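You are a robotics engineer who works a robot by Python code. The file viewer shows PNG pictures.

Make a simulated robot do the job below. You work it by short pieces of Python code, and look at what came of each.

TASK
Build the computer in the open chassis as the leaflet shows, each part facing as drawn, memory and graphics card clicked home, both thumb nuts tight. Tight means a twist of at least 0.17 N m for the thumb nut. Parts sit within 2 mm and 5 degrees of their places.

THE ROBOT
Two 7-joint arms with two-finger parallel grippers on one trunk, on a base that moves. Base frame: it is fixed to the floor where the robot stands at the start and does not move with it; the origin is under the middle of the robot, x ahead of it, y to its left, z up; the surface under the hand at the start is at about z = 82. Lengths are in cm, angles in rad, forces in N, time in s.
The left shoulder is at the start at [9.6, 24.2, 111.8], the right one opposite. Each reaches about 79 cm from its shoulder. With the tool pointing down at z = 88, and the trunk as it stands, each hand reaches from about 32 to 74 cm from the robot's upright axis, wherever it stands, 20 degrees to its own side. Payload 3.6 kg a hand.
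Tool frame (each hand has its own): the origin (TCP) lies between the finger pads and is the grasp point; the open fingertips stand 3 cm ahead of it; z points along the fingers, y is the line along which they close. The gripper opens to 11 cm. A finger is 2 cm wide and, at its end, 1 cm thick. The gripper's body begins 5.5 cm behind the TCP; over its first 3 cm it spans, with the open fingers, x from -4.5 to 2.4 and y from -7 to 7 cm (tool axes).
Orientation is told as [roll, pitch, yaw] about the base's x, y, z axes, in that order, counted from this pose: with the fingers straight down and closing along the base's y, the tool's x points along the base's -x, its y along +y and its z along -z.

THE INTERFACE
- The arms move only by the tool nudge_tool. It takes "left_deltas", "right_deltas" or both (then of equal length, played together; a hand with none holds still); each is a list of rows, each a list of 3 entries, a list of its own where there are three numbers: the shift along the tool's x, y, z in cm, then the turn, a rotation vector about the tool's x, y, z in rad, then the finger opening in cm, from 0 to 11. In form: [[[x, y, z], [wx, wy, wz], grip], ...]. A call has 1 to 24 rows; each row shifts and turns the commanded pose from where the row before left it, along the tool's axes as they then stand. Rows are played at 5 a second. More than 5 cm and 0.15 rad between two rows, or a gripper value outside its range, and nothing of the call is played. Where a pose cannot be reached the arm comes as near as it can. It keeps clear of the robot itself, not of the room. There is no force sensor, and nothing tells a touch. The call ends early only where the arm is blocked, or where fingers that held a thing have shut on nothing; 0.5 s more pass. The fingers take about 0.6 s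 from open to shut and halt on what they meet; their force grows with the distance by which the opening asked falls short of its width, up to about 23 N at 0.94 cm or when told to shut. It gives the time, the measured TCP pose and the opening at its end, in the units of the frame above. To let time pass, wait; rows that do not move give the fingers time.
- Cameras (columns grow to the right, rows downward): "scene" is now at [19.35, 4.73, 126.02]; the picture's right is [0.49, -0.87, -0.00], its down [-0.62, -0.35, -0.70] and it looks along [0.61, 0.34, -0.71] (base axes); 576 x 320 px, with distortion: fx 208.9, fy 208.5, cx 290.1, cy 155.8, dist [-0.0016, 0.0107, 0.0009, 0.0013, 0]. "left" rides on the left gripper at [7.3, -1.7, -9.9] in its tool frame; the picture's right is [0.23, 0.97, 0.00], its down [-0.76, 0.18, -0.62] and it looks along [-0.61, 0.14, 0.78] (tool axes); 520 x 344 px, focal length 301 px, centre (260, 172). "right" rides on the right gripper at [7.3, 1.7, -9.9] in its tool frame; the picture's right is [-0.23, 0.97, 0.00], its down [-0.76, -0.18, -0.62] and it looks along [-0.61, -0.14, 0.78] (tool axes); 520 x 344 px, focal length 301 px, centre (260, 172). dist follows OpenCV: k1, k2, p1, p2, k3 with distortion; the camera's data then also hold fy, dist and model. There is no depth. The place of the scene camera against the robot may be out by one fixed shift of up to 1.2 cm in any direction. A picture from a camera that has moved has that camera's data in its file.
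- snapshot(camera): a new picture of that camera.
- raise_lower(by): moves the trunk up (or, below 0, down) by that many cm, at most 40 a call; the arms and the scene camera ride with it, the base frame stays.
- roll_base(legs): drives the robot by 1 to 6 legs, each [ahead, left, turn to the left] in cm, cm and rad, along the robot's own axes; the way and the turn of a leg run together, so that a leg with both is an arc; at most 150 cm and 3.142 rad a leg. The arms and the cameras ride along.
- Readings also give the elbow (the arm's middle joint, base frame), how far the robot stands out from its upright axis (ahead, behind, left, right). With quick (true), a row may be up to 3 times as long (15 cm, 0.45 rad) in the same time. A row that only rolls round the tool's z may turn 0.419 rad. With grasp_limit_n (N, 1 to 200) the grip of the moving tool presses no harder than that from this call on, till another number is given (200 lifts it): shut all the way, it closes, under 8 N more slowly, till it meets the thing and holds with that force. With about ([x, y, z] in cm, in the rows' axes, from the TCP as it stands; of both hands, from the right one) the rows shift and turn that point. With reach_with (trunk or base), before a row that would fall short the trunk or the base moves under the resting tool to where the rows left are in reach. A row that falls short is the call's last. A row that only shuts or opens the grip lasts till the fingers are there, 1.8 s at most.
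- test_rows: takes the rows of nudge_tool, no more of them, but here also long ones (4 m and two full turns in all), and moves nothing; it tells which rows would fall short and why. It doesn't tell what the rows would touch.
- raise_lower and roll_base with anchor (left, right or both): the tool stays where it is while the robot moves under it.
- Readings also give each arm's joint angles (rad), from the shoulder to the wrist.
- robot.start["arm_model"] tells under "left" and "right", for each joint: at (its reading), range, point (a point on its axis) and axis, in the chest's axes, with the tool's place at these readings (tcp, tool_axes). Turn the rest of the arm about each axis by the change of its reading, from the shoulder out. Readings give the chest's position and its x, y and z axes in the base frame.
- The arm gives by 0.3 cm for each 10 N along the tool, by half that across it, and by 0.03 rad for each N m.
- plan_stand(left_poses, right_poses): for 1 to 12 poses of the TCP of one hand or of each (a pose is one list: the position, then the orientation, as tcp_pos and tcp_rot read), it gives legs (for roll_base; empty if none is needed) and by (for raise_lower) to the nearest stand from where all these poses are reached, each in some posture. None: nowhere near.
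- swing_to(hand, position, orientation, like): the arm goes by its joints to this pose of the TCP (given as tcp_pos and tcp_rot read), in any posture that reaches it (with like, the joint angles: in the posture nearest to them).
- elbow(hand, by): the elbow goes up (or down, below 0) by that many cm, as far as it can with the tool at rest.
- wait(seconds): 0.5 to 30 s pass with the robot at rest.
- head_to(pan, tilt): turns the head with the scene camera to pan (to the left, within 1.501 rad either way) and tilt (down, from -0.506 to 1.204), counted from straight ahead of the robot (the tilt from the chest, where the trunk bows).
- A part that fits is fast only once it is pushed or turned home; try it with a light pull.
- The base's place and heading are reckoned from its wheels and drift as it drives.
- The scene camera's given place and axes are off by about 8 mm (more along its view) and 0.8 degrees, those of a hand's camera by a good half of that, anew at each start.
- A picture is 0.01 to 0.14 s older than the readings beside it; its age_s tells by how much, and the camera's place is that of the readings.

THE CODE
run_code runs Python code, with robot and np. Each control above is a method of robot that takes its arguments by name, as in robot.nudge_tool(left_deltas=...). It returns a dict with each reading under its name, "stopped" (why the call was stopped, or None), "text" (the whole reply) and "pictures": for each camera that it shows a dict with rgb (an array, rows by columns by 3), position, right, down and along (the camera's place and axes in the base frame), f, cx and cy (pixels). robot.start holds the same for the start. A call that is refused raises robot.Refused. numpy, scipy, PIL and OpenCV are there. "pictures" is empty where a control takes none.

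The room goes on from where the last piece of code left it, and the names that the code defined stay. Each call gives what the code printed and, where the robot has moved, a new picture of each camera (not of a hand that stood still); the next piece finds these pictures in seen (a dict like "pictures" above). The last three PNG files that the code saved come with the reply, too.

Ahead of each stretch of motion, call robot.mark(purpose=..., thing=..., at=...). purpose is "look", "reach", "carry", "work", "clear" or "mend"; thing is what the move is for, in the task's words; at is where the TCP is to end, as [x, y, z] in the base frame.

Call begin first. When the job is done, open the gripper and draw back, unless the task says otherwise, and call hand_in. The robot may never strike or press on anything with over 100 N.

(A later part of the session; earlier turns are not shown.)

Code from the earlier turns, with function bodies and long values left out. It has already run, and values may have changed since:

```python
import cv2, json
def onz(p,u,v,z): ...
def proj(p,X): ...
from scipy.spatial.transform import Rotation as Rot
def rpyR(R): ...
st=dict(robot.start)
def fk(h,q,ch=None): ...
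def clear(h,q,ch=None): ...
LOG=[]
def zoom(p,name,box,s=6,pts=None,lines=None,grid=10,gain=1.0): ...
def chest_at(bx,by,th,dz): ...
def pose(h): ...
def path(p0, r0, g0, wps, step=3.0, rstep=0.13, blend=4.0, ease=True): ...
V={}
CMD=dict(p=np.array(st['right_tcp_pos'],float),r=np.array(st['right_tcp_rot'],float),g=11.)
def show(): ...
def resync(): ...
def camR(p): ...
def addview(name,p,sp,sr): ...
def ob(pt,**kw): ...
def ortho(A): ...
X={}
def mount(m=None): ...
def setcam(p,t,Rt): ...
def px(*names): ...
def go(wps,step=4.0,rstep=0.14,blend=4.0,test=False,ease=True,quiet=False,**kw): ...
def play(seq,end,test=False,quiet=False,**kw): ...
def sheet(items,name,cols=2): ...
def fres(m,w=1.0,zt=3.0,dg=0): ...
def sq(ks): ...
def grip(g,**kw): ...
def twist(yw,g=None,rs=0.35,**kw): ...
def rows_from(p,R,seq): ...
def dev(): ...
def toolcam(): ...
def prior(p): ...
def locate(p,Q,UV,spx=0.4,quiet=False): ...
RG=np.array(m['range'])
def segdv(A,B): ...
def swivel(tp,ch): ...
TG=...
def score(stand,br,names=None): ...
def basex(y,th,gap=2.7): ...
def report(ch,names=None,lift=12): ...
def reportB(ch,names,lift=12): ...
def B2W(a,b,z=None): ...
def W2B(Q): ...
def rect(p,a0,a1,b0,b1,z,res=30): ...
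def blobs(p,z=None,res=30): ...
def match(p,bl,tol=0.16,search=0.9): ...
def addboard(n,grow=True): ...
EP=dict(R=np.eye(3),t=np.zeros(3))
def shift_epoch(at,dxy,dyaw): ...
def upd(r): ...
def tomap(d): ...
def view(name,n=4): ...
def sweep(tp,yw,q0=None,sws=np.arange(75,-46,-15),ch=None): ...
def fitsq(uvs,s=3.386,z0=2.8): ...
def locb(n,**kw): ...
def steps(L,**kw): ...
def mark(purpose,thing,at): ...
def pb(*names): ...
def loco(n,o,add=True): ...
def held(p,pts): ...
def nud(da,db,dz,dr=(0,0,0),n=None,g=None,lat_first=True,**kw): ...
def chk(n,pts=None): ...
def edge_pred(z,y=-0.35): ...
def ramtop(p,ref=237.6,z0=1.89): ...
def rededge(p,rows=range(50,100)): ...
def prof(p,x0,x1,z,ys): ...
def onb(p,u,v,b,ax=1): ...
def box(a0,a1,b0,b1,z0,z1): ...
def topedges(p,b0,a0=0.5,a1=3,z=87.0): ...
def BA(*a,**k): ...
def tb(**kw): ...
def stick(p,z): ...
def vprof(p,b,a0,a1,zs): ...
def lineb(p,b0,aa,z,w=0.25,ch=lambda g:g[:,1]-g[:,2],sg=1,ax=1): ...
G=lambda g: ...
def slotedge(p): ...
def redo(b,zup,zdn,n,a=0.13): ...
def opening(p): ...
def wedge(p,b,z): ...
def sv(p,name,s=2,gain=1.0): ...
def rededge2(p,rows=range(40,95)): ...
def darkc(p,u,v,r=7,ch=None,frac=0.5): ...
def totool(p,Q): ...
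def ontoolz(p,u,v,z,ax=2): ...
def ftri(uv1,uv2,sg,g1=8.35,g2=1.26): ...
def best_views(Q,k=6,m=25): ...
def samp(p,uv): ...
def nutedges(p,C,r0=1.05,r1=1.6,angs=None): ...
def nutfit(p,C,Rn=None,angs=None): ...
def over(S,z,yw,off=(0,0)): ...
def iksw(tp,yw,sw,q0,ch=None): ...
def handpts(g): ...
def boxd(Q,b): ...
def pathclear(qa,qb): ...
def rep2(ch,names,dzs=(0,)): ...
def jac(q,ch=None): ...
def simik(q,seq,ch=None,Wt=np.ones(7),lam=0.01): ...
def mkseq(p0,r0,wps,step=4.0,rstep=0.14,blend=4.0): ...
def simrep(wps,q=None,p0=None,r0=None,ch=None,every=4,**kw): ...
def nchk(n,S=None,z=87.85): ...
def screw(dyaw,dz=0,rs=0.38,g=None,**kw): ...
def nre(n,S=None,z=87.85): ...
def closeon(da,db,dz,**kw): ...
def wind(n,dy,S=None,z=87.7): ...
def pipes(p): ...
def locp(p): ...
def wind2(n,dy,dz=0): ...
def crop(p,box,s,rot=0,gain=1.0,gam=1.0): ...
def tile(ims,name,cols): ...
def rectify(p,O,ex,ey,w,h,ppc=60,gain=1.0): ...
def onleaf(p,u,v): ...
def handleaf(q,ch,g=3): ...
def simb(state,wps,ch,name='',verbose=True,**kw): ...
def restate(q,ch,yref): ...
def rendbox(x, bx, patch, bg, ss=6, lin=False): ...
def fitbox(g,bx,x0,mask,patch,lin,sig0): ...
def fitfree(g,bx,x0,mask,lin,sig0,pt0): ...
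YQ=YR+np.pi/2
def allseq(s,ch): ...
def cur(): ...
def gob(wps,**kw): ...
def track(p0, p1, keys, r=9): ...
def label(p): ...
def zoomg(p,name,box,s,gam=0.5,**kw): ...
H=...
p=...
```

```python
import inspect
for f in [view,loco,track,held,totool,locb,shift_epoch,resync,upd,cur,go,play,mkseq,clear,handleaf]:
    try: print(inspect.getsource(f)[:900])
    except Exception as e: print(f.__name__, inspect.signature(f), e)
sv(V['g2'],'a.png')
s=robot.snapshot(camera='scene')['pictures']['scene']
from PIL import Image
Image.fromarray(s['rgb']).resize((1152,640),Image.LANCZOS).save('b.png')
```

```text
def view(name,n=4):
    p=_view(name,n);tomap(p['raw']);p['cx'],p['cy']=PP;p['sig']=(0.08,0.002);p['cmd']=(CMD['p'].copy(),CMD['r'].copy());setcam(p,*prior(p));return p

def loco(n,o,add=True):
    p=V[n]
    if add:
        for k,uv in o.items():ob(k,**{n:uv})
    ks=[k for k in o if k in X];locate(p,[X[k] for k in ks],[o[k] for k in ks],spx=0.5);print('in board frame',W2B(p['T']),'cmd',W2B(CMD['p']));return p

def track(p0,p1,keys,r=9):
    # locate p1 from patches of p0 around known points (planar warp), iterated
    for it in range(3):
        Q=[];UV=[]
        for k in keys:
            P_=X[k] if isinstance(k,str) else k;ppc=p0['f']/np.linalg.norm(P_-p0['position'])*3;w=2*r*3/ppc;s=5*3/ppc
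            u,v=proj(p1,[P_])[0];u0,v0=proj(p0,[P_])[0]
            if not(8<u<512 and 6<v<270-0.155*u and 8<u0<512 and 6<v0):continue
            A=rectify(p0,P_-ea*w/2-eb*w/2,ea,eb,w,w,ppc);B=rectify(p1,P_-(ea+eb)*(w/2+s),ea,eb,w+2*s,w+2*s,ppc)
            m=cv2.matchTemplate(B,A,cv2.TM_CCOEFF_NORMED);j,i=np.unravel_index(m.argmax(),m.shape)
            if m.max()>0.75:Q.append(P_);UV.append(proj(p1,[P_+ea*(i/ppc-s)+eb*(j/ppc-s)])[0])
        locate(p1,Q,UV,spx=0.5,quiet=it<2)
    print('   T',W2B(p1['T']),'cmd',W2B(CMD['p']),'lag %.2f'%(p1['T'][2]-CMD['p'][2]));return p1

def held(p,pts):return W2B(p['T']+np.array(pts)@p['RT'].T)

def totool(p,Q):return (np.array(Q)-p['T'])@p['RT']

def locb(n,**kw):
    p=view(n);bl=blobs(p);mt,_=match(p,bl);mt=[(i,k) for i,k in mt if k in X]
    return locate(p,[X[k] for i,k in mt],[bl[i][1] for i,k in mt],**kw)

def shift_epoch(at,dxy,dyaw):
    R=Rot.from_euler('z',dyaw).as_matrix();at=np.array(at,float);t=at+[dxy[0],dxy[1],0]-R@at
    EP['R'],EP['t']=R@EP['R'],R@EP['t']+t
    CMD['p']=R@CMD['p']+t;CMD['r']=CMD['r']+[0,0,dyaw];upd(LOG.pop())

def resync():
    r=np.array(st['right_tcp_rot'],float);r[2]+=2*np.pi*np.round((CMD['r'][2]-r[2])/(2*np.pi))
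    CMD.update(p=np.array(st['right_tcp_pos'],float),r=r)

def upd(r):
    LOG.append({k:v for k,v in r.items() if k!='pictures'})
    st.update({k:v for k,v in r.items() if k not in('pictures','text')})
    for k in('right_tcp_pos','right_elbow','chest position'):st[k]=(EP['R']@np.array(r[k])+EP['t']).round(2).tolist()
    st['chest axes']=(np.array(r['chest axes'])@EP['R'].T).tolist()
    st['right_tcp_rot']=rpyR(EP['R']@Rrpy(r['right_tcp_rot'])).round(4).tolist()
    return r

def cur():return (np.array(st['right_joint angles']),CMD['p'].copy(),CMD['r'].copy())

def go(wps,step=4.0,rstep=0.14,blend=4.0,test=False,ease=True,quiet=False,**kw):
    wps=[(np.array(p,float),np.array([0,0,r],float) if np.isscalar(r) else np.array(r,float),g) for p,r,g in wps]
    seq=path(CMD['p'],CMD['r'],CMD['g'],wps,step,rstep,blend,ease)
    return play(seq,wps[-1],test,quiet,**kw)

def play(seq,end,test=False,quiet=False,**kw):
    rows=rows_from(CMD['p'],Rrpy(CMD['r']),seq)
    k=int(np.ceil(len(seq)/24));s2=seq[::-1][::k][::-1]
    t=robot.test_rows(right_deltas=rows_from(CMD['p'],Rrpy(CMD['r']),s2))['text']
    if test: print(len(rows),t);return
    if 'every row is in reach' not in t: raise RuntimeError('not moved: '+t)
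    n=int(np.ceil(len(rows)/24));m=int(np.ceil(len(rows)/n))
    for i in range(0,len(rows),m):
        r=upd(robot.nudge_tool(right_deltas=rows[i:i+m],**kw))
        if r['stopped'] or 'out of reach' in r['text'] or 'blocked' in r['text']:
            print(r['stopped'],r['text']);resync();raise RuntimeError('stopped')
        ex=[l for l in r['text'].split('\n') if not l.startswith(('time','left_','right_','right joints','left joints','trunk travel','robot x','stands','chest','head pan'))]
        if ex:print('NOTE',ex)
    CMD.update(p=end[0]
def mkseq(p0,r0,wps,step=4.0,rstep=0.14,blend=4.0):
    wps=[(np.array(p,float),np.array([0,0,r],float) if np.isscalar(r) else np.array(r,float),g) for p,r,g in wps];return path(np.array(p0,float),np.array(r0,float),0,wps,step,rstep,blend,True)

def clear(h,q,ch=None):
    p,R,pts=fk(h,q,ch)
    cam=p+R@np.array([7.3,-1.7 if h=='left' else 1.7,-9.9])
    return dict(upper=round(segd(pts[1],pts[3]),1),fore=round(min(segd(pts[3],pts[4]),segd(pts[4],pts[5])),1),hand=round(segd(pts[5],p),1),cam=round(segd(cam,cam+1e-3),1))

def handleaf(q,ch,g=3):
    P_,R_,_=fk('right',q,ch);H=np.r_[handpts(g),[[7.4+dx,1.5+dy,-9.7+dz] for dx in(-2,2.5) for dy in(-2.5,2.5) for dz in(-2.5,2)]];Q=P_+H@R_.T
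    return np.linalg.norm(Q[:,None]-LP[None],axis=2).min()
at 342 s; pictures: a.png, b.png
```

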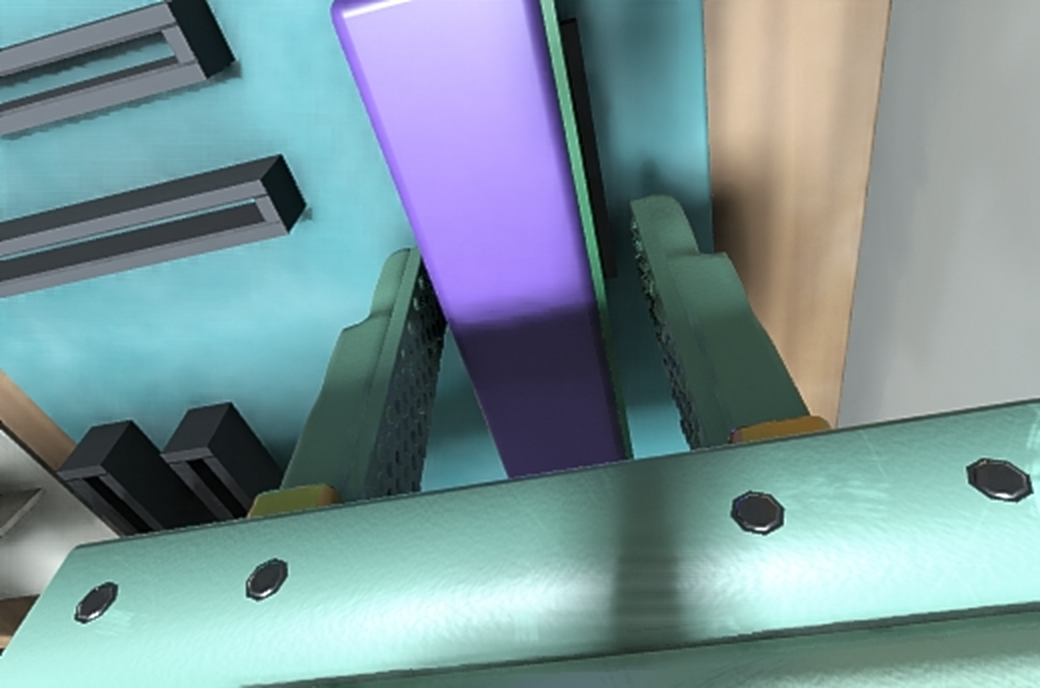

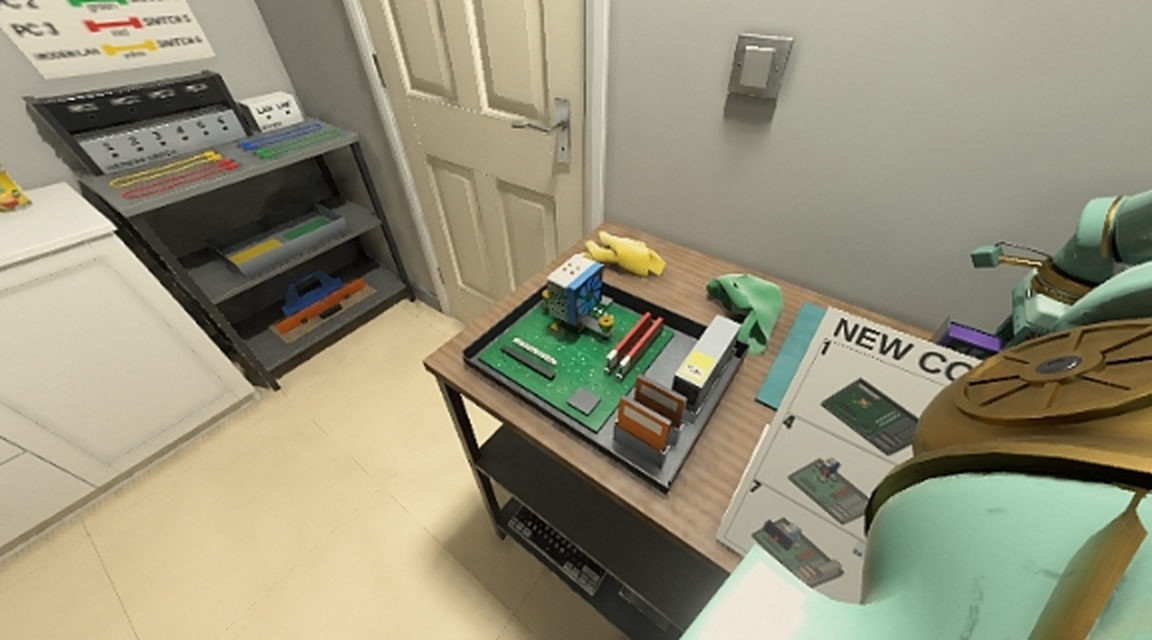

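```python
print({k:st[k] for k in st if 'chest' in k or 'robot' in k or 'trunk' in k})
print(EP)
print(TG['gs'])
print(chest_at(-3.06,10.49,1.496,10.3))
print(W2B(st['chest position']))
rep2(None,['gs'])
for th in (1.496,1.6,1.75,1.9):
  for dz in (10.3,7,4):
    ch=chest_at(-3.06,10.49,th,dz);print(th,dz,end='');rep2(ch,['gs'])
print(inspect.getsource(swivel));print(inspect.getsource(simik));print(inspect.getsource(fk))
```

```text
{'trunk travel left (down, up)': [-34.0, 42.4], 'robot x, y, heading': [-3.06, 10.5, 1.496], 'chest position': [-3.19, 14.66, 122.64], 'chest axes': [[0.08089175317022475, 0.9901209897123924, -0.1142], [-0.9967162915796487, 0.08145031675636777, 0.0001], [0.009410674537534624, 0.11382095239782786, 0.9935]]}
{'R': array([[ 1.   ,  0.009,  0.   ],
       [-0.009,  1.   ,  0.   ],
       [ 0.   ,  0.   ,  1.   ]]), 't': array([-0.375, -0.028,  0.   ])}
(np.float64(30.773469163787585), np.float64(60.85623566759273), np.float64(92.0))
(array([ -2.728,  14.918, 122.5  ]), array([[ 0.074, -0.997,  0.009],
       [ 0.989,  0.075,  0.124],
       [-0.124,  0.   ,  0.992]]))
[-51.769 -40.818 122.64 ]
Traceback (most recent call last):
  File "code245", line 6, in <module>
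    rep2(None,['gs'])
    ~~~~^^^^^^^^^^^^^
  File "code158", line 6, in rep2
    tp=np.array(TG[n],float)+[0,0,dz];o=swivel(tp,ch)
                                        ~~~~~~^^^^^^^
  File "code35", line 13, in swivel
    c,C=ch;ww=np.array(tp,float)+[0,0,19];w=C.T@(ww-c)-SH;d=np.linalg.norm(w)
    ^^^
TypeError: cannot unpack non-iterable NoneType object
at 342 s; pictures: none, as the robot has not moved
```

```python
ch0=(np.array(st['chest position']),np.array(st['chest axes']).T)
print(W2B(TG['gs']));TG['gs']=tuple(B2W(-11.4,1.6,92));TG['gh']=tuple(B2W(-11.4,1.6,99))
print(rep2(ch0,['gs','gh']))
for th in (1.496,1.6,1.75,1.9):
  for dz in (10.3,7,4):
    ch=chest_at(-3.06,10.49,th,dz);print(th,dz,end='');rep2(ch,['gs'])
print(RG)
```

```text
[-11.   -0.5  92. ]
  gs    ........AAAAAAAA ############9766 q4 1.36 maxq2A 0.75
  gh    ........AAAAAAAA #############977 q4 1.42 maxq2A 0.78
[-30. -20. -10.   0.  10.  20.  30.  40.  50.  60.  70.  80.  90. 100. 110. 120.]
1.496 10.3  gs    ........AAAAAAAA ############9755 q4 1.39 maxq2A 0.76
1.496 7  gs    ........XAAAAAAA ############7555 q4 1.48 maxq2A 0.81
1.496 4  gs    ........XXAAAAAA ###########86546 q4 1.55 maxq2A 0.84
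1.6 10.3  gs    .......BXAAAAAAA ############9755 q4 1.52 maxq2A 0.94
1.6 7  gs    .......BBXAAAAAA ############8655 q4 1.60 maxq2A 0.99
1.6 4  gs    .......BBXXAAAAA ###########86556 q4 1.67 maxq2A 1.03
1.75 10.3  gs    .....BBBBXAAAAAA ############9766 q4 1.67 maxq2A 1.21
1.75 7  gs    ......BBBBXAAAAA ############8656 q4 1.75 maxq2A 1.26
1.75 4  gs    A.....BBBBXAAAAA ###########97667 q4 1.81 maxq2A 1.30
1.9 10.3  gs    A...BBBBBBXAAAAA #############766 q4 1.80 maxq2A 1.46
1.9 7  gs    AA..BBBBBBBAAAAA ############9767 q4 1.87 maxq2A 1.52
1.9 4  gs    AA...BBBBBBBAAAA ############8678 q4 1.92 maxq2A 1.56
[[-1.152  2.967]
 [-0.401  2.566]
 [-2.566  2.566]
 [ 0.035  2.513]
 [-2.862  2.862]
 [-2.862  2.862]
 [-3.002  3.002]]
at 342 s; pictures: none, as the robot has not moved
```

```python
hs=[]
for l in LOG:
    k=(tuple(np.round(l['robot x, y, heading'],1)),round(l['chest position'][2]))
    if not hs or hs[-1][1]!=k: hs.append((l.get('time'),k))
print([(t,[float(x) for x in k[0]],k[1]) for t,k in hs])
print({k:st[k] for k in st if 'left' in k or 'stands' in k})
for nm,w in dict(a=[(26.05,-57.35,99),(20,-40,104),(8,-24,104),(-9,-12,102),(-11.3,1.2,99),(-11.3,1.6,92)],
  b=[(26.05,-57.35,101),(20,-30,104),(8,-12,104),(-11,-8,102),(-11.3,1.2,99),(-11.3,1.6,92)],
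  c=[(26.05,-57.35,104),(14,-45,108),(6,-22,106),(-11,-8,102),(-11.3,1.2,99),(-11.3,1.6,92)]).items():
    s=cur();print(nm)
    for i,x in enumerate(w): s=simb(s,[(*x,YQ)],ch0,str(x))
```

```text
[(2.4, [-0.1, 0.0, -0.0], 127), (12.9, [-5.5, 26.4, 1.1], 127), (44.4, [-5.4, 26.2, 1.5], 127), (45.6, [-5.4, 26.2, 1.5], 123), (179.1, [-5.4, 26.2, 1.5], 122), (195.3, [-5.4, 26.2, 1.5], 123), (198.6, [-5.4, 26.2, 1.5], 122), (200.6, [-5.4, 26.2, 1.5], 123), (207.3, [-5.4, 26.2, 1.5], 122), (213.2, [-5.4, 26.2, 1.5], 123), (258.8, [-5.4, 26.2, 1.5], 122), (262.6, [-5.4, 26.2, 1.5], 123), (270.9, [-5.4, 26.2, 1.5], 122), (272.0, [-5.4, 26.2, 1.5], 123), (286.7, [-3.1, 10.5, 1.5], 123)]
{'left_tcp_pos': [-53.44, 36.36, 105.64], 'left_tcp_rot': [0.006, 0.002, -0.068], 'left_gripper_width': 10.99, 'left_joint angles': [0.932, 2.211, -1.103, 2.217, 2.217, -1.398, -1.107], 'left_elbow': [-54.18, 9.48, 134.76], 'trunk travel left (down, up)': [-34.0, 42.4], 'stands out': [29.1, 32.8, 62.0, 85.3], "left joints allow a turn about the tool's z of": [2.793, -4.712]}
a
   (26.05, -57.35, 99) 4 [ 0.6   1.97 -1.64  1.   -0.83  1.2  -1.89] clr [18.8 19.5 28.2 22.9] err 0.00 lim [] minq2 1.83
   (20, -40, 104) 8 [ 0.26  2.17 -1.05  1.49 -1.02  1.11 -1.29] clr [22.8 24.2 21.8 16.4] err 0.00 lim [] minq2 2.00
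   (8, -24, 104) 8 [-0.1   2.29 -0.49  1.83 -1.1   0.97 -0.65] clr [26.7 21.5 14.3  6.9] err 0.00 lim [] minq2 2.19
   (-9, -12, 102) 8 [-0.5   2.57  0.06  1.99 -1.07  0.79 -0.01] clr [27.9 21.4 14.5  7.3] err 0.00 lim [2] minq2 2.31
   (-11.3, 1.2, 99) 6 [-1.01  2.57  0.63  1.44 -1.35  1.18 -0.04] clr [25.3 27.9 24.4 19. ] err 0.00 lim [2] minq2 2.57
   (-11.3, 1.6, 92) 4 [-1.15  2.57  0.64  1.41 -1.39  1.06  0.02] clr [23.2 25.1 35.4 30.4] err 1.14 lim [1, 2] minq2 2.57
b
   (26.05, -57.35, 101) 5 [ 0.57  2.01 -1.6   1.01 -0.85  1.24 -1.9 ] clr [18.8 19.5 28.2 22.7] err 0.00 lim [] minq2 1.83
   (20, -30, 104) 11 [-0.04  2.09 -0.61  1.38 -1.14  1.22 -1.11] clr [23.4 25.1 22.3 16.4] err 0.00 lim [] minq2 2.03
   (8, -12, 104) 9 [-0.55  2.32  0.01  1.47 -1.09  1.15 -0.64] clr [25.2 25.1 20.8 13.4] err 0.00 lim [] minq2 2.10
   (-11, -8, 102) 8 [-0.62  2.57  0.24  1.87 -1.15  0.91  0.05] clr [26.5 27.1 24.4 18.2] err 0.00 lim [2] minq2 2.33
   (-11.3, 1.2, 99) 5 [-1.01  2.57  0.63  1.44 -1.35  1.18 -0.04] clr [25.3 27.9 28.4 22.8] err 0.00 lim [2] minq2 2.57
   (-11.3, 1.6, 92) 4 [-1.15  2.57  0.64  1.41 -1.39  1.06  0.02] clr [23.2 25.1 35.4 30.4] err 1.14 lim [1, 2] minq2 2.57
c
   (26.05, -57.35, 104) 6 [ 0.54  2.06 -1.55  1.01 -0.87  1.31 -1.92] clr [18.8 19.5 28.2 22.6] err 0.00 lim [] minq2 1.83
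   (14, -45, 108) 7 [ 0.37  2.44 -1.24  1.79 -0.89  1.   -1.35] clr [24.9 25.6 16.  11.5] err 0.00 lim [] minq2 2.11
   (6, -22, 106) 10 [-0.19  2.47 -0.48  1.85 -0.84  0.89 -0.72] clr [29.2 22.  11.5  5.8] err 0.00 lim [] minq2 2.44
   (-11, -8, 102) 9 [-0.62  2.57  0.24  1.87 -1.15  0.91  0.05] clr [28.7 23.4 15.2  9. ] err 0.00 lim [2] minq2 2.49
   (-11.3, 1.2, 99) 5 [-1.01  2.57  0.63  1.44 -1.35  1.18 -0.04] clr [25.3 27.9 28.4 22.8] err 0.00 lim [2] minq2 2.57
   (-11.3, 1.6, 92) 4 [-1.15  2.57  0.64  1.41 -1.39  1.06  0.02] clr [23.2 25.1 35.4 30.4] err 1.14 lim [1, 2] minq2 2.57
at 342 s; pictures: none, as the robot has not moved
```

```python
for nm,(bx,by,th,dz) in dict(old=(-5.4,26.2,1.496,10.3),half=(-4.5,20.4,1.496,10.3),turn=(-3.06,10.49,1.75,10.3),oldturn=(-5.4,26.2,1.6,10.3)).items():
    ch=chest_at(bx,by,th,dz);print(nm);rep2(ch,['gs','gh'])
    s=simb(cur(),[(26.05,-57.35,97,YQ),(20,-45,104,YQ)],ch0,'lift')
    s=restate(s[0],ch,YQ);print('   after base',W2B(s[1]),s[2])
    s=simb(s,[(8,-13,104,YQ),(-11,-8,102,YQ),(-11.3,1.2,99,YQ)],ch,'carry')
    s=simb(s,[(-11.3,1.6,91,YQ)],ch,'down')
print([ (l['time'],l['robot x, y, heading']) for l in LOG if 275<l['time']<290])
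```

```text
old
  gs    ......BBBXAAAAAA #############977 q4 2.07 maxq2A 1.21
  gh    .......BBBXAAAAA ##############99 q4 2.13 maxq2A 1.25
   lift   8 [ 0.37  2.21 -1.22  1.51 -0.97  1.08 -1.41] clr [18.9 19.6 21.9 16.4] err 0.00 lim [] minq2 1.83
   after base [ 20.624 -28.637 103.737] [-0.002 -0.01  -1.407]
   carry  18 [-0.51  2.57  0.05  2.14 -1.24  0.65  0.27] clr [26.9 26.2 21.3 13.9] err 0.00 lim [2] minq2 2.23
   down   4 [-0.8   2.57  0.11  2.05 -1.47  0.5   0.54] clr [29.5 35.9 36.2 31. ] err 0.00 lim [2] minq2 2.57
half
  gs    .......BBAAAAAAA #############866 q4 1.85 maxq2A 1.05
  gh    .......BBXXAAAAA ##############87 q4 1.91 maxq2A 1.09
   lift   8 [ 0.37  2.21 -1.22  1.51 -0.97  1.08 -1.41] clr [18.9 19.6 21.9 16.4] err 0.00 lim [] minq2 1.83
   after base [ 20.606 -34.506 103.737] [-0.002 -0.01  -1.407]
   carry  19 [-0.66  2.57  0.22  1.92 -1.2   0.81  0.16] clr [26.7 24.9 19.5 12.2] err 0.00 lim [2] minq2 2.22
   down   4 [-0.91  2.57  0.28  1.84 -1.34  0.67  0.32] clr [27.3 33.2 36.2 31. ] err 0.00 lim [2] minq2 2.57
turn
  gs    .....BBBBXAAAAAA ############9766 q4 1.67 maxq2A 1.21
  gh    A.....BBBBXAAAAA #############977 q4 1.73 maxq2A 1.24
   lift   8 [ 0.37  2.21 -1.22  1.51 -0.97  1.08 -1.41] clr [18.9 19.6 21.9 16.4] err 0.00 lim [] minq2 1.83
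   after base [ 18.034 -26.248 103.737] [-0.002 -0.01  -1.153]
   carry  17 [-0.61  2.52 -0.04  1.75 -0.91  0.78 -0.07] clr [26.9 25.6 21.  13.6] err 0.01 lim [] minq2 2.22
   down   4 [-0.86  2.52  0.03  1.66 -0.9   0.61  0.01] clr [28.4 34.  36.2 31. ] err 0.00 lim [] minq2 2.52
oldturn
  gs    ......BBBBXAAAAA #############978 q4 2.15 maxq2A 1.38
  gh    ......BBBBBXAAAA ##############99 q4 2.22 maxq2A 1.43
   lift   8 [ 0.37  2.21 -1.22  1.51 -0.97  1.08 -1.41] clr [18.9 19.6 21.9 16.4] err 0.00 lim [] minq2 1.83
   after base [ 20.185 -21.085 103.737] [-0.002 -0.01  -1.303]
   carry  16 [-0.4   2.54 -0.15  2.23 -1.23  0.56  0.3 ] clr [27.5 28.  23.6 16.2] err 0.00 lim [2, 4] minq2 2.23
   down   4 [-0.72  2.57 -0.1   2.14 -1.47  0.34  0.65] clr [31.  37.2 36.2 31. ] err 0.00 lim [2] minq2 2.55
[(275.7, [-5.35, 26.2, 1.495]), (276.6, [-5.36, 26.2, 1.495]), (277.3, [-5.35, 26.21, 1.495]), (278.1, [-5.36, 26.2, 1.495]), (279.8, [-5.36, 26.21, 1.495]), (282.3, [-5.36, 26.2, 1.495]), (284.7, [-5.36, 26.2, 1.495]), (286.7, [-3.06, 10.49, 1.496])]
at 342 s; pictures: none, as the robot has not moved
```

```python
def legpose(leg,b=(-3.06,10.49,1.496)):
    x,y,th=b
    for i in range(50):
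        t=th+leg[2]/100;x+=(leg[0]*np.cos(t)-leg[1]*np.sin(t))/50;y+=(leg[0]*np.sin(t)+leg[1]*np.cos(t))/50;th+=leg[2]/50
    return x,y,th
for leg in ([8,1.2,0.2],[10,1.2,0.25],[8,1,0.25],[10,1,0.3],[12,1.5,0.25]):
    bx,by,th=legpose(leg);ch=chest_at(bx,by,th,10.3);R=Rot.from_euler('z',leg[2]).as_matrix()[:2,:2]
    print(leg,W2B([bx,by,0]),'L elbow',R@(np.array([-54.18,9.48])-[-3.06,10.49])+[bx,by],'L hand',R@(np.array([-53.44,36.36])-[-3.06,10.49])+[bx,by]);rep2(ch,['gs','gh'])
    s=simb(cur(),[(26.05,-57.35,97,YQ),(20,-50,104,YQ-leg[2])],ch0,'lift')
    s=restate(s[0],ch,YQ);print('   after base',W2B(s[1]),s[2])
    s=simb(s,[(8,-13,107,YQ),(-11,-4,106,YQ),(-11.3,1.2,99,YQ)],ch,'carry')
    s=simb(s,[(-11.3,1.6,91,YQ)],ch,'down')
print(W2B([-3.06,10.49,0]),W2B([-5.36,26.2,0]))
print([k for k in V][-60:])
```

```text
[8, 1.2, 0.2] [-52.43  -36.882   0.   ] L elbow [-54.359   7.298] L hand [-58.974  33.789]
  gs    .....BBBBBAAAAAA #############867 q4 1.95 maxq2A 1.34
  gh    A.....BBBBBXAAAA ##############88 q4 2.01 maxq2A 1.38
   lift   7 [ 0.41  2.25 -1.38  1.49 -0.87  1.05 -1.36] clr [18.9 19.6 22.  15.7] err 0.00 lim [] minq2 1.83
   after base [ 19.829 -26.889 103.787] [-0.    -0.01  -1.407]
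   carry  17 [-0.47  2.55 -0.16  2.02 -0.98  0.61  0.07] clr [27.4 26.8 21.6 14.3] err 0.01 lim [2] minq2 2.26
   down   4 [-0.76  2.56 -0.11  1.93 -1.    0.4   0.21] clr [30.1 36.5 36.2 31. ] err 0.00 lim [2] minq2 2.55
[10, 1.2, 0.25] [-52.419 -34.912   0.   ] L elbow [-54.037   6.765] L hand [-59.97   32.993]
  gs    .....BBBBBBAAAAA #############877 q4 2.06 maxq2A 1.48
  gh    A....BBBBBBBAAAA ##############98 q4 2.12 maxq2A 1.53
   lift   7 [ 0.41  2.25 -1.38  1.49 -0.86  1.04 -1.32] clr [18.9 19.6 22.  15.6] err 0.00 lim [] minq2 1.83
   after base [ 19.251 -21.32  103.787] [ 0.    -0.01  -1.407]
   carry  16 [-0.37  2.52 -0.3   2.13 -1.02  0.54  0.11] clr [28.1 28.2 23.4 16.2] err 0.01 lim [2] minq2 2.27
   down   4 [-0.69  2.54 -0.24  2.04 -1.05  0.29  0.29] clr [31.2 37.2 36.2 31. ] err 0.00 lim [2] minq2 2.52
[8, 1, 0.25] [-52.434 -36.917   0.   ] L elbow [-53.737   4.783] L hand [-59.671  31.011]
  gs    .....BBBBBXAAAAA #############877 q4 1.99 maxq2A 1.42
  gh    A.....BBBBBXAAAA ##############88 q4 2.05 maxq2A 1.47
   lift   7 [ 0.41  2.25 -1.38  1.49 -0.86  1.04 -1.32] clr [18.9 19.6 22.  15.6] err 0.00 lim [] minq2 1.83
   after base [ 19.236 -23.325 103.787] [ 0.    -0.01  -1.407]
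   carry  16 [-0.42  2.53 -0.25  2.06 -0.97  0.58  0.06] clr [27.7 27.5 22.7 15.4] err 0.01 lim [2] minq2 2.27
   down   4 [-0.72  2.53 -0.19  1.97 -0.99  0.35  0.21] clr [30.7 36.8 36.2 31. ] err 0.00 lim [] minq2 2.53
[10, 1, 0.3] [-52.471 -34.946   0.   ] L elbow [-53.34    4.278] L hand [-60.577  30.176]
  gs    A...BBBBBBBAAAAA #############877 q4 2.09 maxq2A 1.54
  gh    AA...BBBBBBBXAAA ##############98 q4 2.15 maxq2A 1.52
   lift   7 [ 0.4   2.25 -1.38  1.49 -0.85  1.04 -1.27] clr [18.9 19.6 22.  15.5] err 0.00 lim [] minq2 1.83
   after base [ 18.43  -17.789 103.787] [ 0.001 -0.01  -1.407]
   carry  15 [-0.31  2.5  -0.4   2.16 -1.04  0.52  0.12] clr [28.7 29.2 23.9 17.2] err 0.00 lim [2] minq2 2.28
   down   4 [-0.65  2.5  -0.32  2.07 -1.08  0.26  0.32] clr [31.9 37.4 36.2 31. ] err 0.00 lim [] minq2 2.49
[12, 1.5, 0.25] [-52.504 -32.897   0.   ] L elbow [-54.436   8.743] L hand [-60.369  34.97 ]
  gs    A....BBBBBBAAAAA #############977 q4 2.12 maxq2A 1.53
  gh    AA...BBBBBBBAAAA ##############99 q4 2.19 maxq2A 1.55
   lift   7 [ 0.41  2.25 -1.38  1.49 -0.86  1.04 -1.32] clr [18.9 19.6 22.  15.6] err 0.00 lim [] minq2 1.83
   after base [ 19.166 -19.305 103.787] [ 0.    -0.01  -1.407]
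   carry  16 [-0.32  2.51 -0.35  2.2  -1.09  0.51  0.17] clr [28.6 28.9 23.8 16.9] err 0.00 lim [2] minq2 2.28
   down   4 [-0.67  2.55 -0.29  2.11 -1.14  0.22  0.4 ] clr [31.9 37.6 36.2 31. ] err 0.00 lim [2] minq2 2.51
[-52.292 -44.957   0.   ] [-52.108 -29.08    0.   ]
['n12', 'n13', 'n14', 'n15', 'n16', 'n17', 'n18', 'n19', 'n20', 'n21', 'n22', 'n23', 'n24', 'n25', 'n26', 'n27', 'n28', 'n29', 'n30', 'n31', 'n32', 'm1', 'm2', 'm3', 'm4', 'm5', 'm6', 'm7', 'm8', 'm9', 'm10', 'm11', 'm12', 'm13', 'm14', 'm15', 'e0', 'e1', 'd1', 'd2', 'd3', 'd4', 'd5', 'd6', 'd7', 'd8', 'd9', 'd10', 'd11', 'd12', 'd13', 'p1', 'p2', 'p3', 'p4', 'p5', 'p6', 'p7', 'g1', 'g2']
at 342 s; pictures: none, as the robot has not moved
```

```python
print([(l['time'],l['right_joint angles'][1]) for l in LOG if l['right_joint angles'][1]>2.45])
s=robot.snapshot(camera='left')['pictures']['left']
Image.fromarray(s['rgb']).resize((1040,688),Image.LANCZOS).save('a.png');print({k:s[k] for k in('position','right','down','along')})
import os;print(sorted(os.listdir('.'))[:80]);print([k for k in V][:40])
```

```text
[(40.8, 2.499), (50.4, 2.545), (51.5, 2.552), (52.2, 2.552), (52.9, 2.552), (86.3, 2.457), (88.4, 2.463), (89.0, 2.464), (89.7, 2.471), (91.2, 2.452), (291.8, 2.559)]
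{'position': array([-60.76,  35.19, 115.54]), 'right': array([-0.161,  0.987,  0.005]), 'down': array([0.773, 0.123, 0.622]), 'along': array([ 0.614,  0.104, -0.783])}
['.link', '.mark', '.new', '.shown', 'a.png', 'b.png', 'c.png', 'now.json', 'pics', 'printed.txt', 't.bmp']
['v0', 'v1', 'v2', 'v3', 'R1', 'v4', 'v5', 'v6', 'v7', 'v8', 'v9', 'v10', 'v11', 'v12', 'v13', 'v14', 'v15', 'v16', 'v17', 'v18', 'v19', 'v20', 'v21', 'v22', 'v23', 'v24', 'v25', 'v26', 'v27', 'v28', 'v29', 'v30', 'v31', 'v32', 'v33', 'v34', 'v35', 'v36', 'v37', 'v38']
at 342 s; pictures: a.png
```

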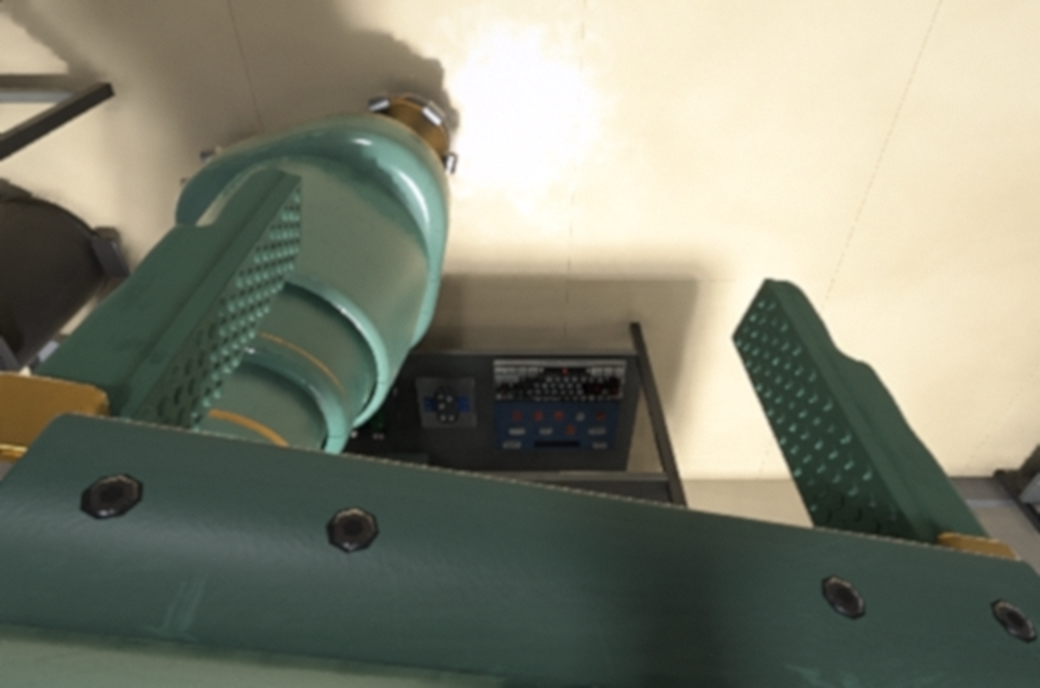

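```python
mark('reach','graphics card',B2W(25.98,-57.35,91.1))
closeon(-0.07,0,0);show()
p=view('g3');track(V['g2'],p,['rh1_b','rh1_c','rh1_e','rh1_f','h2_b','h1_b']);print(rpyR(p['RT']));sv(p,'a.png')
```

```text
t 343.1 stop None pos [75.85, 10.37, 90.96] rot [0.004, 0.005, -1.4089] g 3.27 | cmd [76.187 10.487 91.1  ] [ 0.     0.    -1.414] 
   q [0.693, 1.813, -1.861, 0.927, -0.656, 1.04, -1.92] elb [51.75, 8.81, 125.85] {'upper': 18.4, 'fore': 18.9, 'hand': 27.7, 'cam': 29.9} [[5.236, -1.222]]
located [76.053 10.252 90.933] [ 0.004  0.006 -1.409] shift [ 0.212 -0.087 -0.014] rms 0.1 n 6
   T [ 25.81  -57.562  90.933] cmd [ 25.98 -57.35  91.1 ] lag -0.17
[ 0.004  0.006 -1.409]
at 343 s; pictures: scene, right, a.png
```

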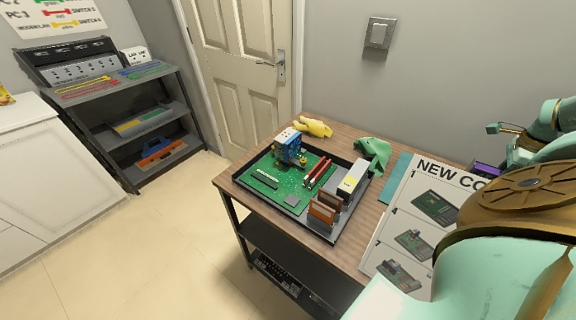

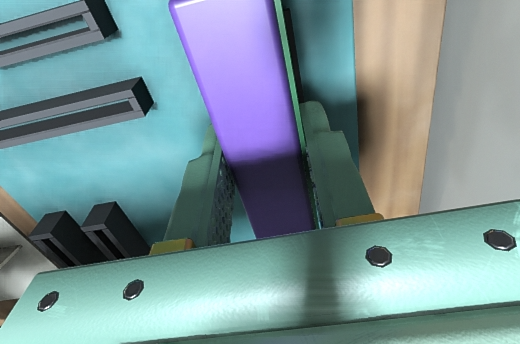

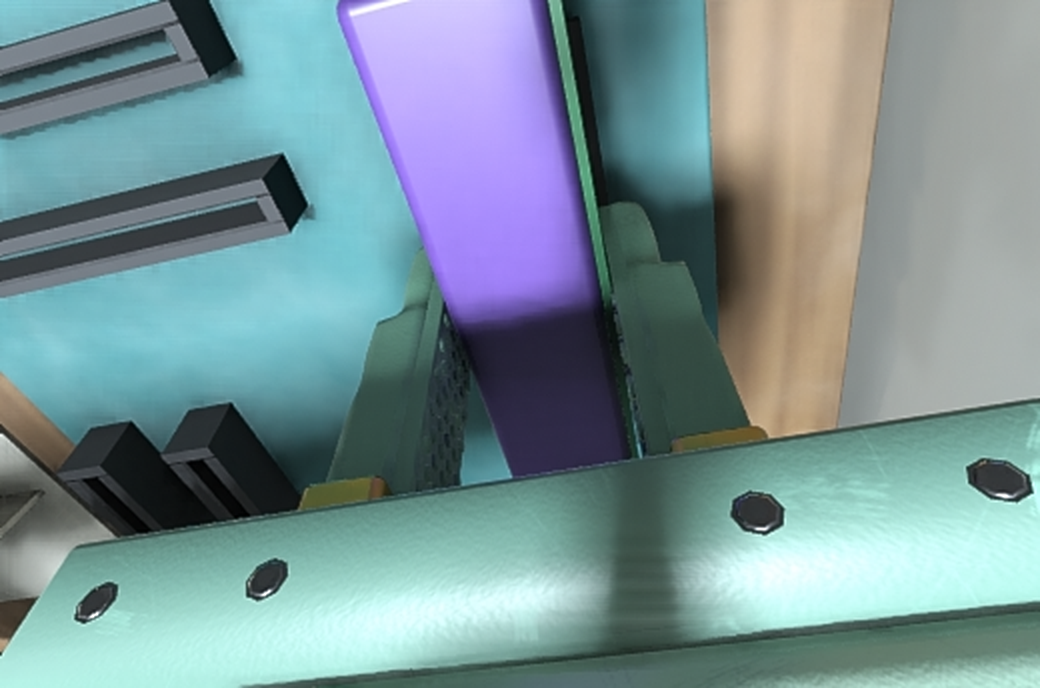

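```python
GT=totool(V['g3'],[B2W(27.37,-57.56,82.59),B2W(27.37,-53.2,82.59),B2W(27.37,-61.9,82.59),B2W(27.37,-57.56,91.0)]);print(GT)
mark('carry','graphics card',B2W(-11.4,1.6,92))
gob([(25.98,-57.35,96.5,YQ,0),(21,-45,104,YQ,0)],step=3,blend=2.5)
p=view('g4');sv(p,'a.png')
```

```text
[[-0.053  1.523  8.349]
 [ 4.307  1.543  8.374]
 [-4.393  1.504  8.324]
 [-0.005  1.56  -0.061]]
t 345.3 stop None pos [69.14, 21.65, 103.91] rot [-0.003, 0.004, -1.4119] g 3.27 | cmd [ 69.338  21.907 104.   ] [ 0.     0.    -1.414] 
   q [0.377, 2.197, -1.23, 1.468, -0.965, 1.098, -1.442] elb [47.75, 9.45, 137.98] {'upper': 26.7, 'fore': 26.6, 'hand': 22.5, 'cam': 25.1} [[5.76, -1.571]]
at 345 s; pictures: scene, right, a.png
```

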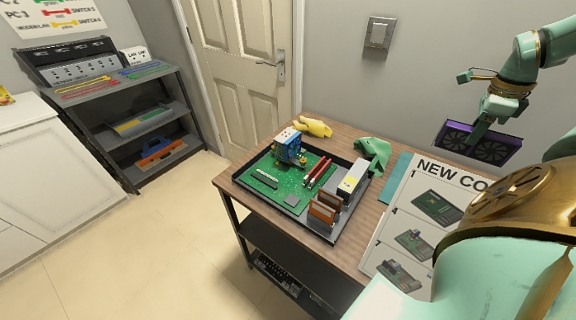

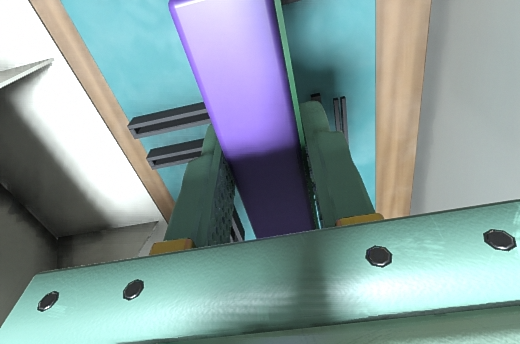

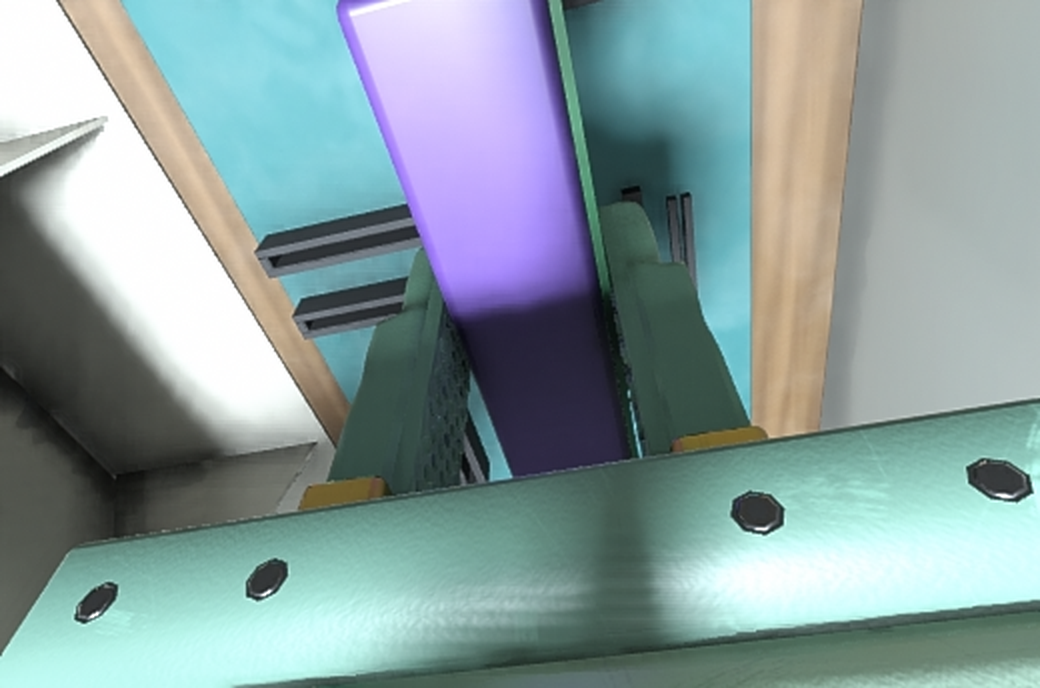

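```python
def rollb(leg):
    b0=np.array(st['robot x, y, heading']);r=upd(robot.roll_base(legs=[leg]));b1=np.array(st['robot x, y, heading'])
    Rz=Rot.from_euler('z',b1[2]-b0[2]).as_matrix();pb=EP['R'].T@(CMD['p']-EP['t']);pb=Rz@(pb-[b0[0],b0[1],0])+[b1[0],b1[1],0]
    CMD['p']=EP['R']@pb+EP['t'];CMD['r']=CMD['r']+[0,0,b1[2]-b0[2]];print(r['stopped'],b1);show()
rollb([13.7,3.1,0])
print(W2B(CMD['p']))
s=simb(cur(),[(8,-13.5,104,YQ),(-10,-12,103,YQ),(-12.2,-0.5,98.5,YQ)],None,'carry');s=simb(s,[(-11.3,1.6,91,YQ)],None,'down')
```

```text
None [-5.05 24.64  1.5 ]
t 347.2 stop None pos [67.28, 35.38, 103.94] rot [-0.003, 0.006, -1.4109] g 3.27 | cmd [ 67.427  36.355 104.   ] [ 0.    0.   -1.41] 
   q [0.377, 2.196, -1.232, 1.468, -0.965, 1.098, -1.443] elb [45.8, 23.29, 137.98] {'upper': 26.5, 'fore': 26.7, 'hand': 23.1, 'cam': 27.6} [[5.76, -1.571]]
[ 21.372 -30.431 104.   ]
   carry  19 [-0.57  2.57  0.1   2.13 -1.28  0.67  0.32] clr [26.6 25.9 20.9 13.5] err 0.00 lim [2] minq2 2.20
   down   4 [-0.86  2.57  0.18  1.97 -1.4   0.57  0.44] clr [28.7 35.  34.8 29.6] err 0.00 lim [2] minq2 2.57
at 347 s; pictures: scene, right, left
```

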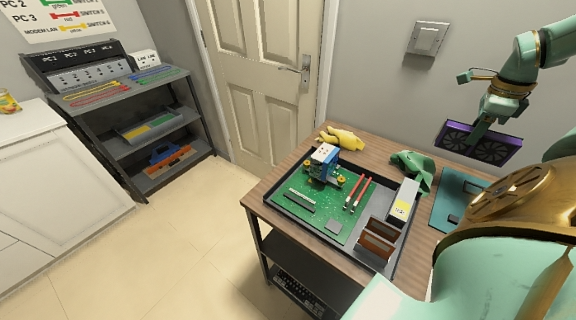

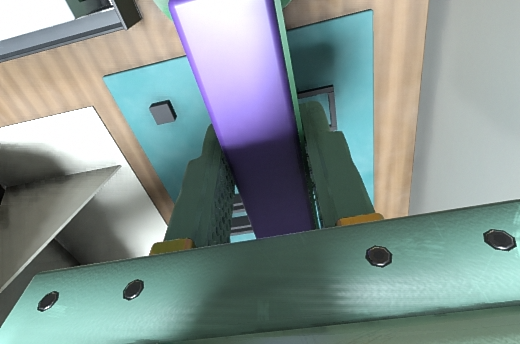

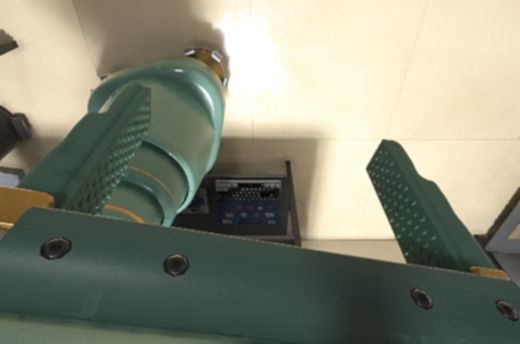

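```python
CMD['p']=np.array([67.48,35.70,104.0]);CMD['r']=np.array([0,0,-1.413])
gob([(8,-14,104,YQ,0),(-10.5,-12,103,YQ,0),(-12.0,1.0,98,YQ,0)],step=3.5,blend=3)
p=locb('g5');print(W2B(p['T']),W2B(CMD['p']));sv(p,'a.png')
```

```text
t 351.6 stop None pos [29.56, 61.94, 98.11] rot [-0.001, 0.006, -1.4119] g 3.27 | cmd [29.551 62.181 98.   ] [ 0.     0.    -1.414] 
   q [-0.663, 2.342, 0.314, 2.093, -1.576, 0.939, 0.363] elb [42.33, 44.76, 136.67] {'upper': 27.8, 'fore': 33.3, 'hand': 35.7, 'cam': 43.5} [[2.618, -3.316]]
located [29.442 62.031 98.027] [-0.002  0.006 -1.41 ] shift [-0.077 -0.004 -0.064] rms 0.25 n 19
[-12.132   0.869  98.027] [-12.   1.  98.]
at 352 s; pictures: scene, right, a.png
```

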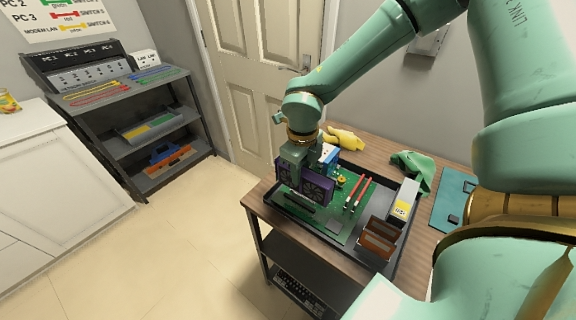

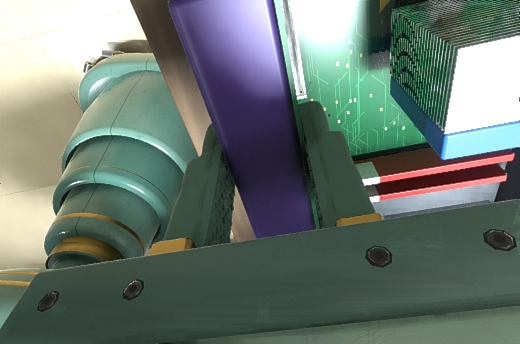

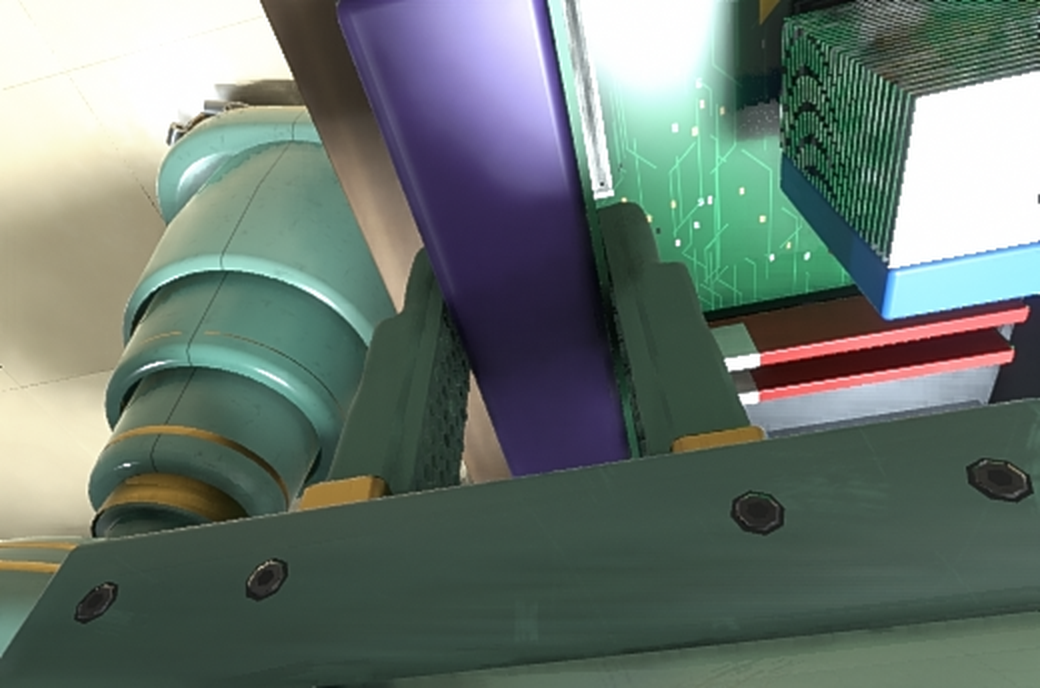

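```python
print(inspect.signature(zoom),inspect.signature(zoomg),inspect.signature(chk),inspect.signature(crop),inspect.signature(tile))
def ov(p,box,segs,s=6):
    x0,y0,x1,y1=box;im=cv2.resize(np.clip(p['rgb'],0,255).astype(np.uint8)[y0:y1,x0:x1],None,fx=s,fy=s,interpolation=cv2.INTER_CUBIC)
    for Q,c in segs:
        for u,v in proj(p,Q):cv2.circle(im,(int(round((u-x0+.5)*s-.5)),int(round((v-y0+.5)*s-.5))),2,c,-1)
    return im
def slotpts():return [B2W(-9.89+d,b,84.16) for d in(-.42,0,.42) for b in np.linspace(-3.12,6.26,12)]
def cardpts(p,z=-0.06,ys=(1.56,)):return [p['T']+p['RT']@np.array([x,y+0.0045*x,z]) for x in np.linspace(-4.4,4.3,9) for y in ys]
ims=[ov(V[n],(250,0,330,130),[(cardpts(V[n]),(255,0,0))]+([(slotpts(),(255,0,255))] if n=='g5' else [])) for n in('g3','g5')]
Image.fromarray(np.hstack(ims)).save('a.png')
Image.fromarray(np.hstack([ov(V[n],(160,0,220,50),[],8) for n in('g3','g5')])).save('b.png')
print(held(V['g5'],GT))
```

```text
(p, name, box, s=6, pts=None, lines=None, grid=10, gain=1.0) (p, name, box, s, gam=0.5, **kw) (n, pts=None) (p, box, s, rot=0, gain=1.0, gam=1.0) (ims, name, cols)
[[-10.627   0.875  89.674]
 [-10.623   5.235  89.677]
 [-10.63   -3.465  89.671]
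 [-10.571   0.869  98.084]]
at 352 s; pictures: a.png, b.png
```

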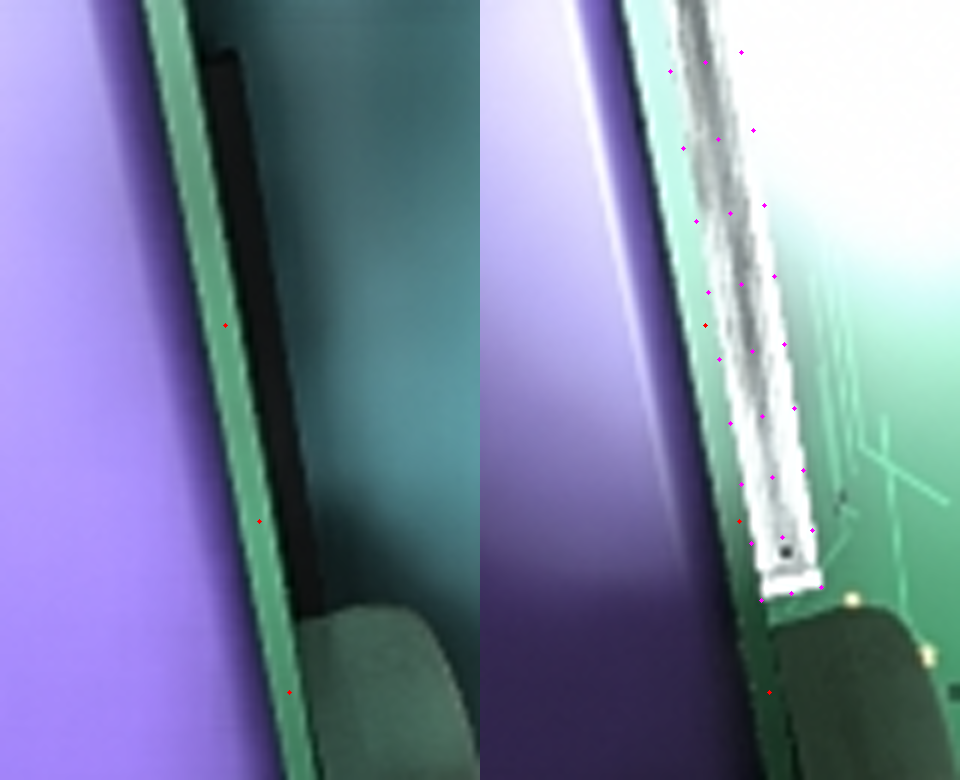

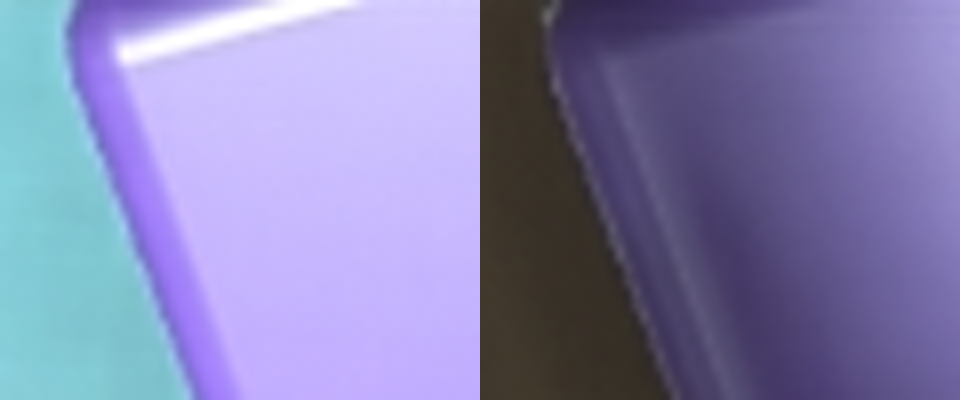

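```python
c=W2B(CMD['p'])
steps([(B2W(c[0]+0.72*f,c[1]+0.70*f,c[2]-d),YQ,0) for f,d in((0.4,1.0),(0.8,2.6),(1,4.0),(1,4.7),(1,5.0))])
p=locb('g6');print(W2B(p['T']),W2B(CMD['p']));print(held(p,GT));sv(p,'a.png')
Image.fromarray(ov(p,(250,0,330,130),[(cardpts(p),(255,0,0)),(slotpts(),(255,0,255))])).save('b.png')
```

```text
t 353.1 stop None pos [29.9, 62.88, 92.99] rot [0.001, 0.006, -1.4119] g 3.27 | cmd [30.153 62.985 93.   ] [ 0.     0.    -1.414] 
   q [-0.834, 2.37, 0.332, 2.009, -1.628, 0.829, 0.429] elb [41.9, 47.32, 133.62] {'upper': 27.3, 'fore': 32.4, 'hand': 36.3, 'cam': 43.8} [[2.618, -3.316]]
located [29.948 62.865 93.045] [ 0.001  0.006 -1.411] shift [-0.02   0.032  0.049] rms 0.12 n 16
[-11.501   1.613  93.045] [-11.28   1.7   93.  ]
[[-9.967  1.613 84.698]
 [-9.958  5.973 84.699]
 [-9.975 -2.727 84.698]
 [-9.941  1.612 93.108]]
at 353 s; pictures: scene, right, a.png, b.png
```

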